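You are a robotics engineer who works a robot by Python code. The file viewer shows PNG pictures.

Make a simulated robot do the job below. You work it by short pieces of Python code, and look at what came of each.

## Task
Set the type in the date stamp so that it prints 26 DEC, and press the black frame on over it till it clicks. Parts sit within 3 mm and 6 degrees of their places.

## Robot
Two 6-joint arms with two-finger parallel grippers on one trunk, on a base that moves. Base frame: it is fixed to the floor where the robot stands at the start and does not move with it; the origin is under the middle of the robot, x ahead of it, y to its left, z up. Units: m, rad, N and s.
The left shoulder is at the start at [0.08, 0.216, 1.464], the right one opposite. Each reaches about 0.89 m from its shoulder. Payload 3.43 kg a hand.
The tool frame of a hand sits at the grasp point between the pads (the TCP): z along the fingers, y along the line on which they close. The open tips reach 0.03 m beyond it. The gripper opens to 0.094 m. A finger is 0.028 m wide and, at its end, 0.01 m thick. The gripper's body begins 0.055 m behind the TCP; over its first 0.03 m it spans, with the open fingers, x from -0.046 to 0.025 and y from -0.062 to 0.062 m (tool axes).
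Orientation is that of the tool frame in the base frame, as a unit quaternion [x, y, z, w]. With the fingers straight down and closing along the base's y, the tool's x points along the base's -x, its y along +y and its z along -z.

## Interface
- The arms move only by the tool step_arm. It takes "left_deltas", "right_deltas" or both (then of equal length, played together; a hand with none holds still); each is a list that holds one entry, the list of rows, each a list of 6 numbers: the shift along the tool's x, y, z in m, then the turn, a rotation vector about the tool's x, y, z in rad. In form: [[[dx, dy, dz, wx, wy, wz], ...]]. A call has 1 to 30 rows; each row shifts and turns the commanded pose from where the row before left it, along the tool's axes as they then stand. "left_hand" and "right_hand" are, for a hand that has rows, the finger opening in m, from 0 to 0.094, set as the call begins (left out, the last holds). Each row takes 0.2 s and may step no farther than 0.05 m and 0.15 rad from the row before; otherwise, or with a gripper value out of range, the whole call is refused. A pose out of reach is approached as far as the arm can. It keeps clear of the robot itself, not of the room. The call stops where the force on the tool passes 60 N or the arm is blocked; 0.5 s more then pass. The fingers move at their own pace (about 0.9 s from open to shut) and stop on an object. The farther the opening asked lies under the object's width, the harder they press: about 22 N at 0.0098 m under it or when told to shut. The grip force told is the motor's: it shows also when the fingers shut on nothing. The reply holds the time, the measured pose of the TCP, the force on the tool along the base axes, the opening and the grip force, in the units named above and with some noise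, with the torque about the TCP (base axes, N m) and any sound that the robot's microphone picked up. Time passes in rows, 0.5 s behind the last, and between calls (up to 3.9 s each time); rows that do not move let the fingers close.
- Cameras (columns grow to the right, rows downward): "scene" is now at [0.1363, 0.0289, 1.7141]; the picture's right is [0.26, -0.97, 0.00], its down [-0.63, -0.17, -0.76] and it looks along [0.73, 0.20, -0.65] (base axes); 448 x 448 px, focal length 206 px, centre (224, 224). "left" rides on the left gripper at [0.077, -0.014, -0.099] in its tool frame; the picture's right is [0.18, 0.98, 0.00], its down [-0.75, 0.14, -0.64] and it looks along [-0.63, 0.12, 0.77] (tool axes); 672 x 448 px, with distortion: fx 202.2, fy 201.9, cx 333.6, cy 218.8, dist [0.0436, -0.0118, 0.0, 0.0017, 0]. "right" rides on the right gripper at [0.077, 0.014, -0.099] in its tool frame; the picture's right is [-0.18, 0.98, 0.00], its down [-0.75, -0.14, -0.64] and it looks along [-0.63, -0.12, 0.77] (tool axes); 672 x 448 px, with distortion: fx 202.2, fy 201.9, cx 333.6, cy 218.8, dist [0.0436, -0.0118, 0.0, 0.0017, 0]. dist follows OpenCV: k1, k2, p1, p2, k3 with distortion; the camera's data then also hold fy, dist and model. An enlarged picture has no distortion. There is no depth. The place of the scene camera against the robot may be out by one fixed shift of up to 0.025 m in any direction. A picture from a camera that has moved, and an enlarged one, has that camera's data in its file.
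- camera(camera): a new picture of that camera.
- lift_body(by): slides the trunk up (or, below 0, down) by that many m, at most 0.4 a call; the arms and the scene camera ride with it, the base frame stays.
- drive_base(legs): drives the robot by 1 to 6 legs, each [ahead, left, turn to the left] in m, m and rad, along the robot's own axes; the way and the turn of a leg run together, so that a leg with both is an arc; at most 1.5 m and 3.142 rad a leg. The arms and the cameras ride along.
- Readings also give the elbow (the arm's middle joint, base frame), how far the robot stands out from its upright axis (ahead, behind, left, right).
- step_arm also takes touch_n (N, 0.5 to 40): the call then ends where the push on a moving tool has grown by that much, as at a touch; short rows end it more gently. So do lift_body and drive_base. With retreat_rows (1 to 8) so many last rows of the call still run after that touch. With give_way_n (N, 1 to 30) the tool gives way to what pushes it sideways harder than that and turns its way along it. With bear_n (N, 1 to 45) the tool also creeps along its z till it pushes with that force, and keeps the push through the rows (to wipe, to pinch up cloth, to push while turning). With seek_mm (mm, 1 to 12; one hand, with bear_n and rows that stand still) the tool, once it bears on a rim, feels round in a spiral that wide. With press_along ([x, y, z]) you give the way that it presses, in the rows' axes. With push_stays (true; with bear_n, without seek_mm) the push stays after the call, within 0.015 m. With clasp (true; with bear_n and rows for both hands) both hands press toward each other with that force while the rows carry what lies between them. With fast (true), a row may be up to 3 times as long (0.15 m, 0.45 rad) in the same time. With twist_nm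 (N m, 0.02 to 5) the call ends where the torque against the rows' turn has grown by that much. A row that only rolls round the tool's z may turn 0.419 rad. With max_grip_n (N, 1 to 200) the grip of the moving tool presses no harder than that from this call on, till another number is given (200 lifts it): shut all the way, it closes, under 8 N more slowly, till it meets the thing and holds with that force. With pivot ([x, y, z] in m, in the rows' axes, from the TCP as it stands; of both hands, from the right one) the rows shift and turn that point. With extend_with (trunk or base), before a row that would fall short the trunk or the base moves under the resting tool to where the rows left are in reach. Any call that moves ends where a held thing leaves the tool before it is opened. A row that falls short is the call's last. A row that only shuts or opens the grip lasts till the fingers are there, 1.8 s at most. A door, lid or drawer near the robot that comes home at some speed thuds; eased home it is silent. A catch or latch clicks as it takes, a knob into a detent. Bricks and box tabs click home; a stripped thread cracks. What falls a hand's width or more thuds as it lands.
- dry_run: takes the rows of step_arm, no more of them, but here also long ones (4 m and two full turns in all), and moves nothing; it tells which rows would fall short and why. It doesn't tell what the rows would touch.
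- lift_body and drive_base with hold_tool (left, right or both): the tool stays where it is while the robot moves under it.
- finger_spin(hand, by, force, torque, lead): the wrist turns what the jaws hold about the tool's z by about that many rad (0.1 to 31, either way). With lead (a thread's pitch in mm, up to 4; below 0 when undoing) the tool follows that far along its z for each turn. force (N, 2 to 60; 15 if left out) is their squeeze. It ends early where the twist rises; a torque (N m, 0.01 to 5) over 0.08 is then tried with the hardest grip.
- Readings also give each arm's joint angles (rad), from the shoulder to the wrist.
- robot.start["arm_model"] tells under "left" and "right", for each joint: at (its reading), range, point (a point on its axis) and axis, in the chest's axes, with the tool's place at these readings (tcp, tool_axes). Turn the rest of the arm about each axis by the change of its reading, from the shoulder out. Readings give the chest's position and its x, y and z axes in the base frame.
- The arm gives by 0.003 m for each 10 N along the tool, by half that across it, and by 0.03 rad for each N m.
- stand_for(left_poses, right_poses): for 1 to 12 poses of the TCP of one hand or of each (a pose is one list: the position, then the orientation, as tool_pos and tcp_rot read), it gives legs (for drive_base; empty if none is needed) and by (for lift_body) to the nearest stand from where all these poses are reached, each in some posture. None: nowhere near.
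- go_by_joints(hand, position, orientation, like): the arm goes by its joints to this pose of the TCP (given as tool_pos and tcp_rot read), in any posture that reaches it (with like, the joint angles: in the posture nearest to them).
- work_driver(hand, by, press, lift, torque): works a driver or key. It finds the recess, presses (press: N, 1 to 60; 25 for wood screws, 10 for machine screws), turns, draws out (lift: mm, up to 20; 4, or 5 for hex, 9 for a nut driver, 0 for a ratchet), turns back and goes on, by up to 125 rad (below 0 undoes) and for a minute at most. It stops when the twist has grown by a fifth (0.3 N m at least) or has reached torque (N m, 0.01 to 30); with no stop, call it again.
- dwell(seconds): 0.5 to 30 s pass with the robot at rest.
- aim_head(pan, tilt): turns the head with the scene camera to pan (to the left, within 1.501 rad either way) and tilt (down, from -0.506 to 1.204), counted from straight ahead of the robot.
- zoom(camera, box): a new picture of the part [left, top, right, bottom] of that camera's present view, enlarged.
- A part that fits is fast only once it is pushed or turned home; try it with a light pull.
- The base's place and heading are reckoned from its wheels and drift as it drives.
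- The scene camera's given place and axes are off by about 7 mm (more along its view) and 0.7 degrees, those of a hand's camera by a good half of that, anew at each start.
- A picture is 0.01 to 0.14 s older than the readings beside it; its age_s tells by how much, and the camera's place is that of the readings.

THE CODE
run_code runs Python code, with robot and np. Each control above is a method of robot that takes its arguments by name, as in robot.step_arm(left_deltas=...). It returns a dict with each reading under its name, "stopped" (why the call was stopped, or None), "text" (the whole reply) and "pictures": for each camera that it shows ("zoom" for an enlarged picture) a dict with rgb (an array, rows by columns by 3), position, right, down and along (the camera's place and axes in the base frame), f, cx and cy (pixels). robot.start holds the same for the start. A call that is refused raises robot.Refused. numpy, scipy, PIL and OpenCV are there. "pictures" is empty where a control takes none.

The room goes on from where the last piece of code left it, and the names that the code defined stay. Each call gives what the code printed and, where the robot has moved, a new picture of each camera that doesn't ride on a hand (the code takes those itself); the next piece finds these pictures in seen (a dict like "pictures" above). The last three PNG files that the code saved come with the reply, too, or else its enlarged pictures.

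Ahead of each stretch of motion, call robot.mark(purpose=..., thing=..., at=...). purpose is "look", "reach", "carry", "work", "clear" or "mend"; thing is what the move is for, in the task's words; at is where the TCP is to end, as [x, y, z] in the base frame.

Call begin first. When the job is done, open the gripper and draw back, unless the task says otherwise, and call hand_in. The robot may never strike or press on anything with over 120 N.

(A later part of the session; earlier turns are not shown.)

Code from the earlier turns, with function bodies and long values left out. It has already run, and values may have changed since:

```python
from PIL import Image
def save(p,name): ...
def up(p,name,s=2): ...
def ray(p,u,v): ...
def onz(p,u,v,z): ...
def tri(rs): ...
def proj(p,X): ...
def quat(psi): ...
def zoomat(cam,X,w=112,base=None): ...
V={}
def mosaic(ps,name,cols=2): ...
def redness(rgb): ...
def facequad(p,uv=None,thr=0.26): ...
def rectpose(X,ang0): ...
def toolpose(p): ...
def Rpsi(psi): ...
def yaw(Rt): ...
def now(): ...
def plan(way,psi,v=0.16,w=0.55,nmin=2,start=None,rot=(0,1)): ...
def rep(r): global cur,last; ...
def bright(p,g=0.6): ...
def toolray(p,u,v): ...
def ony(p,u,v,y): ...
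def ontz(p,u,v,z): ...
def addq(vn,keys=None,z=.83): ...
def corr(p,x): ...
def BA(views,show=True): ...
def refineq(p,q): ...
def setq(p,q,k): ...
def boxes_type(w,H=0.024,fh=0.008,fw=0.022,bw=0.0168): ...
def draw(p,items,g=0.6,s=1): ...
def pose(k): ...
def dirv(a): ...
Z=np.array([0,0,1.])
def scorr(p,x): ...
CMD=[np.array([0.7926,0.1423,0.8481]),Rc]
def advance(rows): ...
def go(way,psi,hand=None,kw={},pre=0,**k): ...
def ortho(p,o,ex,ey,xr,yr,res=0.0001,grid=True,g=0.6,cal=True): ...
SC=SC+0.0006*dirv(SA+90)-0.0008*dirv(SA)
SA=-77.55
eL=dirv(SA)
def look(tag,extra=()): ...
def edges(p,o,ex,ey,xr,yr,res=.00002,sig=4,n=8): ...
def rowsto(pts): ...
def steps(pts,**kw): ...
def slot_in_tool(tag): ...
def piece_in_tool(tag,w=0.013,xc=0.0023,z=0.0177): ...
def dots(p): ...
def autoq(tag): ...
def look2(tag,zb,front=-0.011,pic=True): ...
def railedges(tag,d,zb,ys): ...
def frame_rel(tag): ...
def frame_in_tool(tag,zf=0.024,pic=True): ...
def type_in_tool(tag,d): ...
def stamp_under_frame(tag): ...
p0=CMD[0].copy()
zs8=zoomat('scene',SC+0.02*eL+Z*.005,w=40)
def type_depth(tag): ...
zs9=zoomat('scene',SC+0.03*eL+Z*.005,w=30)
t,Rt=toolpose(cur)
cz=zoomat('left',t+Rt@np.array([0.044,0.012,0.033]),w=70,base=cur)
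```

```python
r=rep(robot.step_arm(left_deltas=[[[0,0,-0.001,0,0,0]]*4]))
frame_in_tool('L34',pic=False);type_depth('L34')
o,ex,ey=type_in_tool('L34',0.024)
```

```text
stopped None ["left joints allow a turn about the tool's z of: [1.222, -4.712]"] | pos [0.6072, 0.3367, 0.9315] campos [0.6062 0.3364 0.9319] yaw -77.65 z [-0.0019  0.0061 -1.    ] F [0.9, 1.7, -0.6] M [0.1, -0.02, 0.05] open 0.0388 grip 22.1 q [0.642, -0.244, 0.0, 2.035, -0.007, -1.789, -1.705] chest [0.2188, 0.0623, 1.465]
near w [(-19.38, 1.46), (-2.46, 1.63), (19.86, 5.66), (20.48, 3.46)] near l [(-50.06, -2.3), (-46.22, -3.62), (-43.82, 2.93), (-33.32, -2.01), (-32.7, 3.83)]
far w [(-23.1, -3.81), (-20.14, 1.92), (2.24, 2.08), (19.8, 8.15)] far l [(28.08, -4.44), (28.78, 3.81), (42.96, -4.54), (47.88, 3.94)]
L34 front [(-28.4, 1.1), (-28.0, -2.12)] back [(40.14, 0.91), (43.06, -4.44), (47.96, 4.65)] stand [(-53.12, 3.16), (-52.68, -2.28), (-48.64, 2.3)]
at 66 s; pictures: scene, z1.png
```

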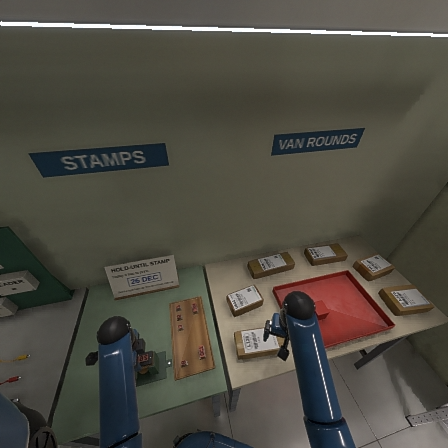

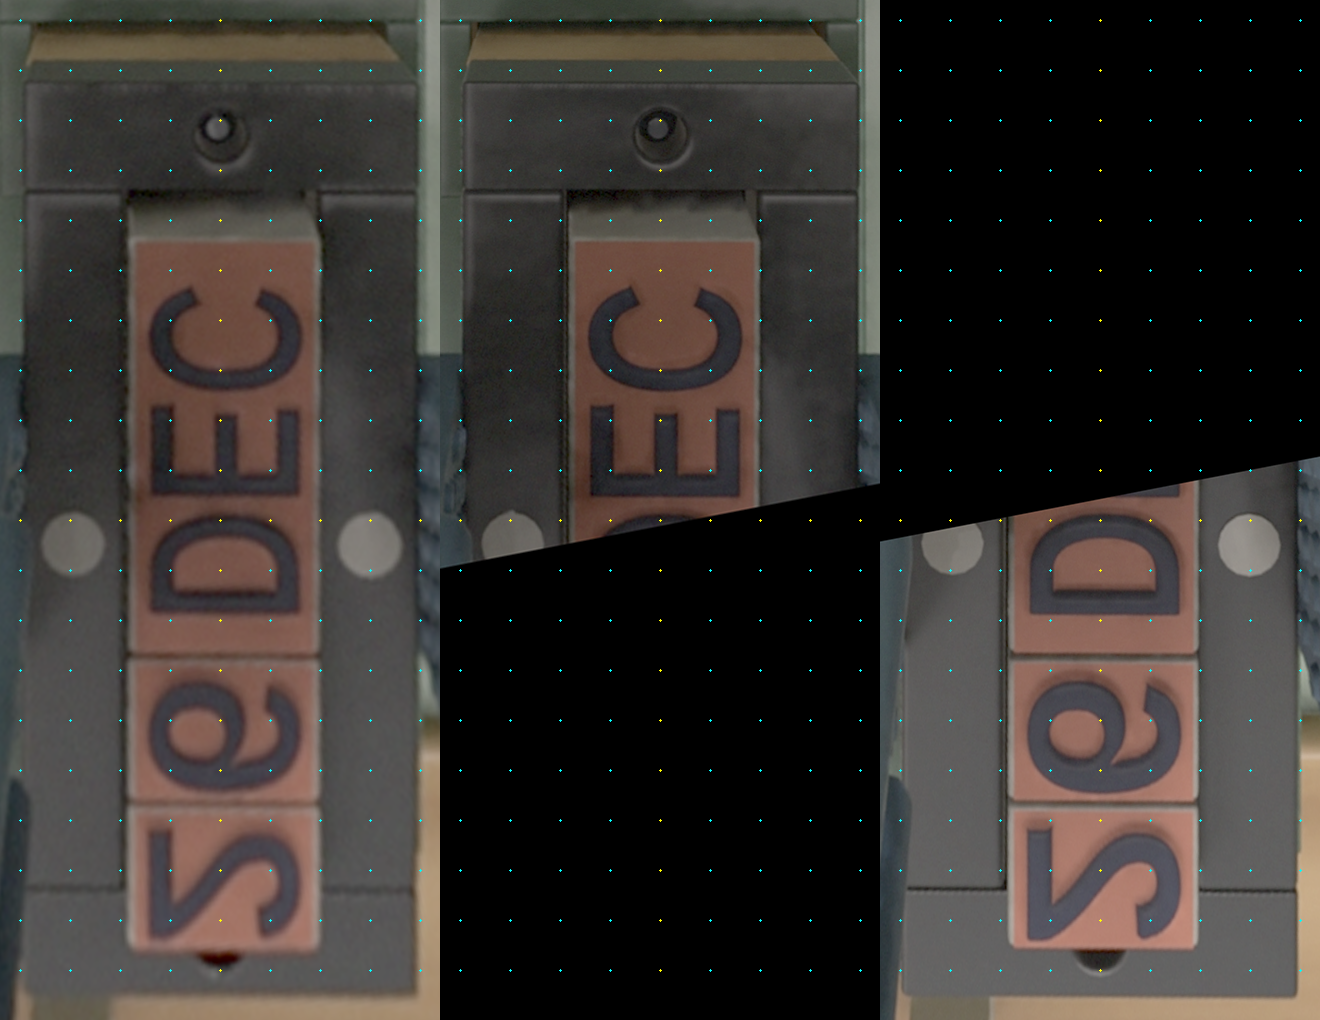

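```python
r=rep(robot.step_arm(left_deltas=[[[0,0,-0.0005,0,0,0]]*2+[[0.]*6]*2]))
frame_in_tool('L35',pic=False);type_depth('L35')
o,ex,ey=type_in_tool('L35',0.024)
zs10=zoomat('scene',SC+0.03*eL+Z*.005,w=30)
mosaic([bright(zs9),bright(zs10)],'z2.png')
```

```text
stopped None ["left joints allow a turn about the tool's z of: [1.222, -4.712]"] | pos [0.6073, 0.3366, 0.9316] campos [0.6063 0.3364 0.932 ] yaw -77.66 z [-0.0035  0.0075 -1.    ] F [-0.8, 1.4, -1.8] M [0.15, 0.04, 0.03] open 0.0388 grip 21.8 q [0.641, -0.244, 0.0, 2.033, -0.009, -1.791, -1.703] chest [0.2188, 0.0624, 1.4651]
near w [(-19.4, 1.48), (-2.46, 1.48), (19.96, 4.02), (20.64, 3.63)] near l [(-50.2, -2.44), (-46.22, -3.58), (-43.82, 2.97), (-33.32, -1.94), (-32.7, 3.78)]
far w [(-23.1, -3.72), (-20.14, 1.82), (2.32, 1.86), (19.78, 7.9)] far l [(28.06, -4.22), (28.76, 3.61), (42.94, -4.36), (47.88, 3.82)]
L35 front [(-28.4, 1.07), (-28.0, -2.13)] back [(40.12, 0.87), (43.04, -4.46), (47.96, 4.43)] stand [(-53.22, 3.09), (-52.76, -2.2), (-48.64, 2.3)]
at 66 s; pictures: scene, z1.png, z2.png
```

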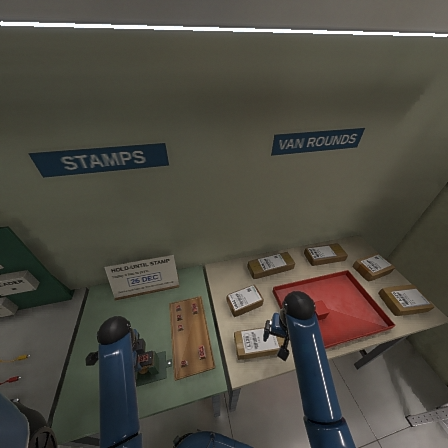

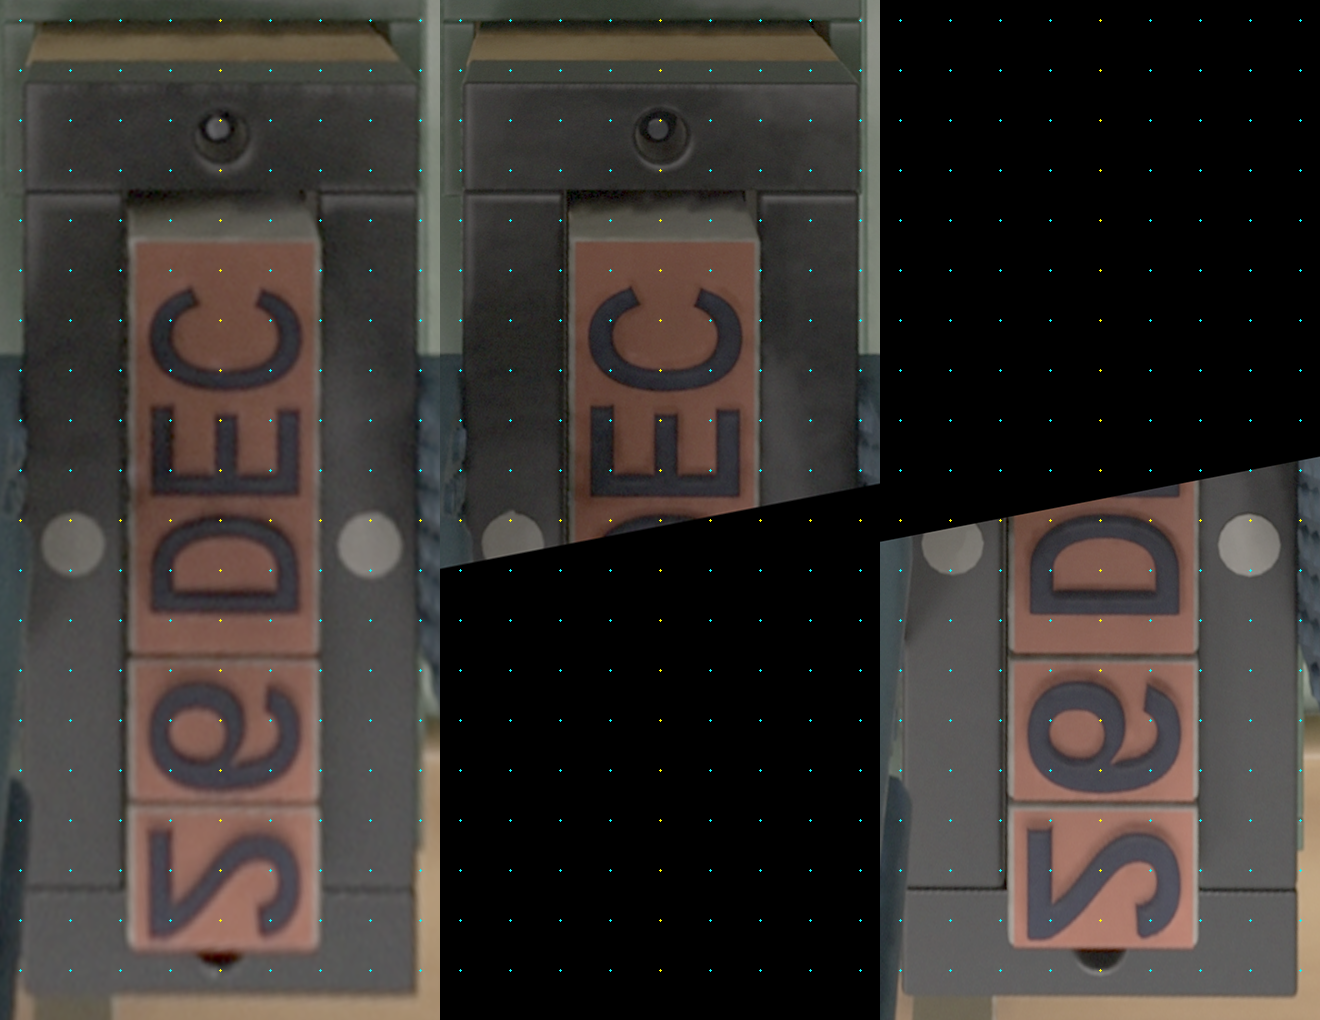

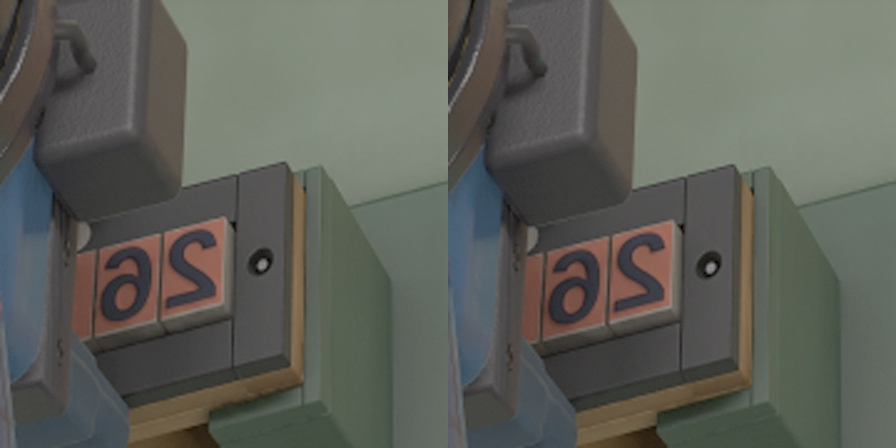

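```python
r=rep(robot.step_arm(left_deltas=[[[0,0,0.0007,0,0,0]]*2]))
p0=np.array(r['left_tool_pos']);end=np.array([0.585,0.46,0.992])
robot.mark(purpose='clear',thing='black frame',at=end.tolist())
r=rep(robot.step_arm(left_deltas=[[[0.]*6]],left_hand=0.07))
assert r['left_opening']>0.06
OF=zoomat('left',p0-Z*0.02,w=230,base=cur);t,Rt=toolpose(OF)
im=ortho(OF,t+Rt[:,2]*0.0176,-Rt[:,0],-Rt[:,1],(-.052,.052),(-.024,.024),res=.00016,g=.5,grid=False)
CMD[0]=p0
r=go([p0+Z*0.035,p0+[-0.003,0.03,0.06],end],SA)
zf=zoomat('scene',SC+Z*.005,w=42);zt=zoomat('scene',[0.72,0.27,0.82],w=140)
mosaic([bright(OF),np.vstack([im,im[:,::-1]])],'z1.png');Image.fromarray(bright(zf,.7)).resize((896,896),Image.LANCZOS).save('z2.png');up(zt,'z3.png')
```

```text
stopped None ["left joints allow a turn about the tool's z of: [1.222, -4.712]"] | pos [0.6073, 0.3366, 0.9315] campos [0.6063 0.3365 0.9319] yaw -77.67 z [-0.0033  0.0068 -1.    ] F [0.0, 3.9, -0.8] M [0.05, -0.04, 0.03] open 0.0388 grip 21.9 q [0.641, -0.244, 0.0, 2.033, -0.009, -1.791, -1.703] chest [0.2187, 0.0624, 1.4652]
stopped None ["left joints allow a turn about the tool's z of: [1.222, -4.712]"] | pos [0.608, 0.3348, 0.9307] campos [0.6062 0.335  0.9307] yaw -77.72 z [-0.0026 -0.0017 -1.    ] F [0.0, -0.4, 0.6] M [-0.01, -0.03, 0.01] open 0.07 grip 0.1 q [0.642, -0.241, 0.0, 2.028, 0.0, -1.792, -1.703] chest [0.2185, 0.062, 1.4652]
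stopped None ["left joints allow a turn about the tool's z of: [0.873, -5.061]"] | pos [0.5858, 0.4593, 0.992] campos [0.5847 0.4613 0.9935] yaw -77.70 z [-0.0057 -0.0037 -1.    ] F [0.0, 0.1, -0.2] M [0.03, -0.01, -0.01] open 0.07 grip 0.0 q [1.051, -0.072, 0.0, 2.068, 0.0, -2.002, -2.114] chest [0.2187, 0.0619, 1.4652]
cmd [0.585 0.46  0.992]
at 70 s; pictures: scene, z1.png, z2.png, z3.png
```

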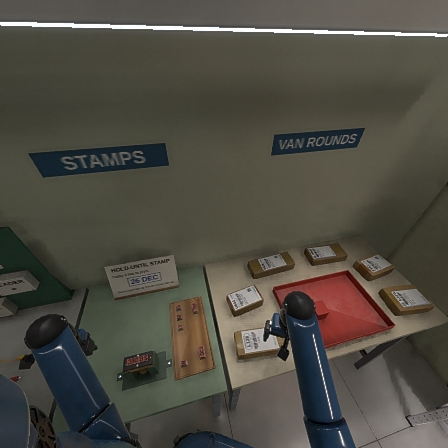

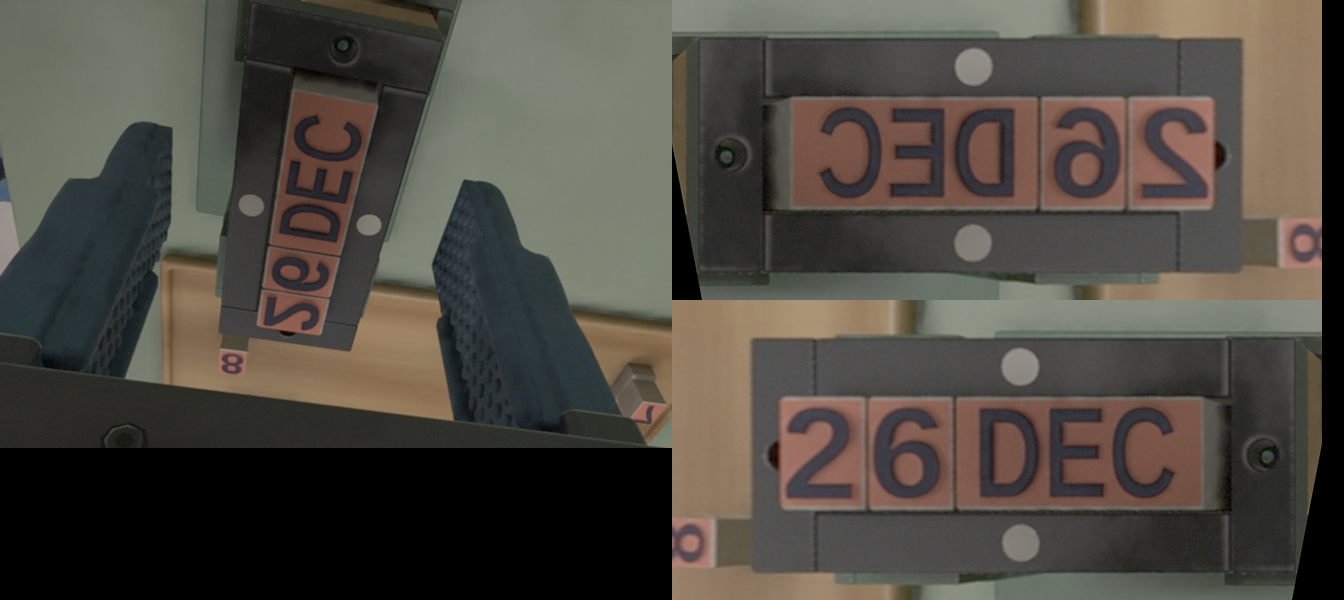

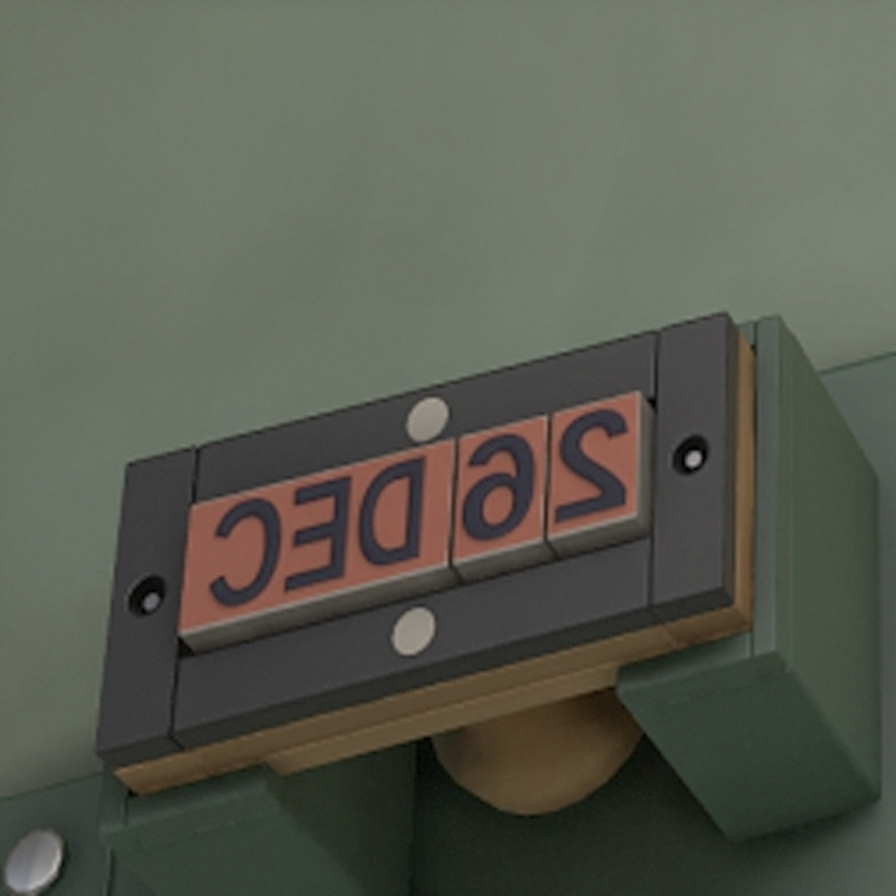

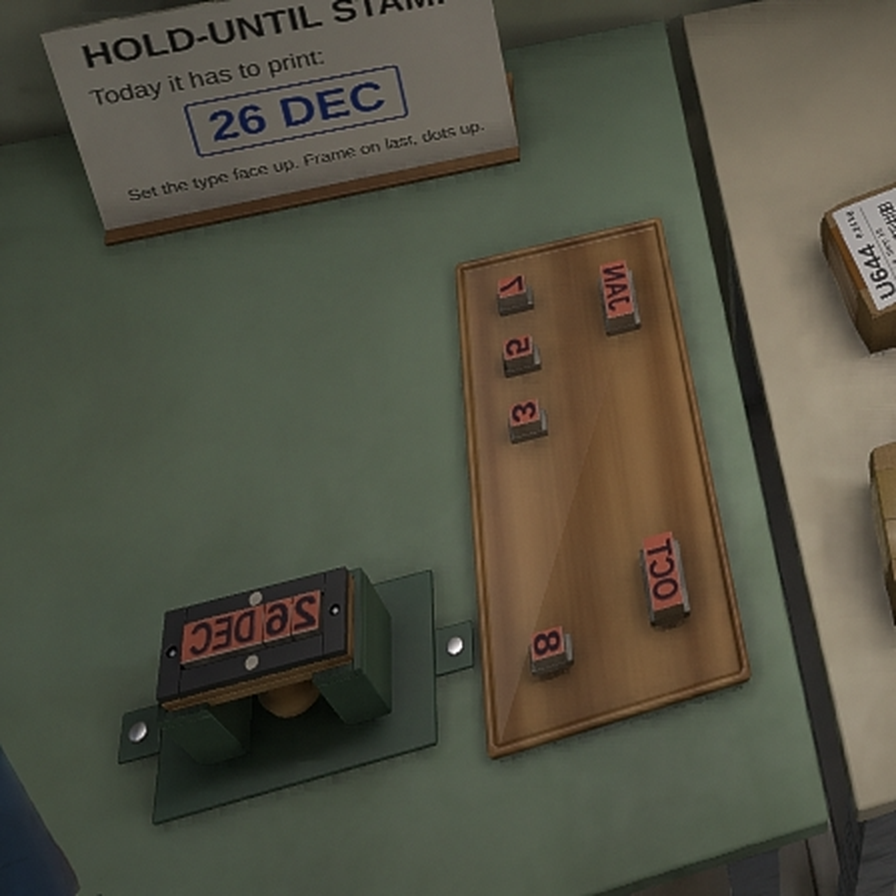

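Request:
hand_in()

```text
Handed in.
```

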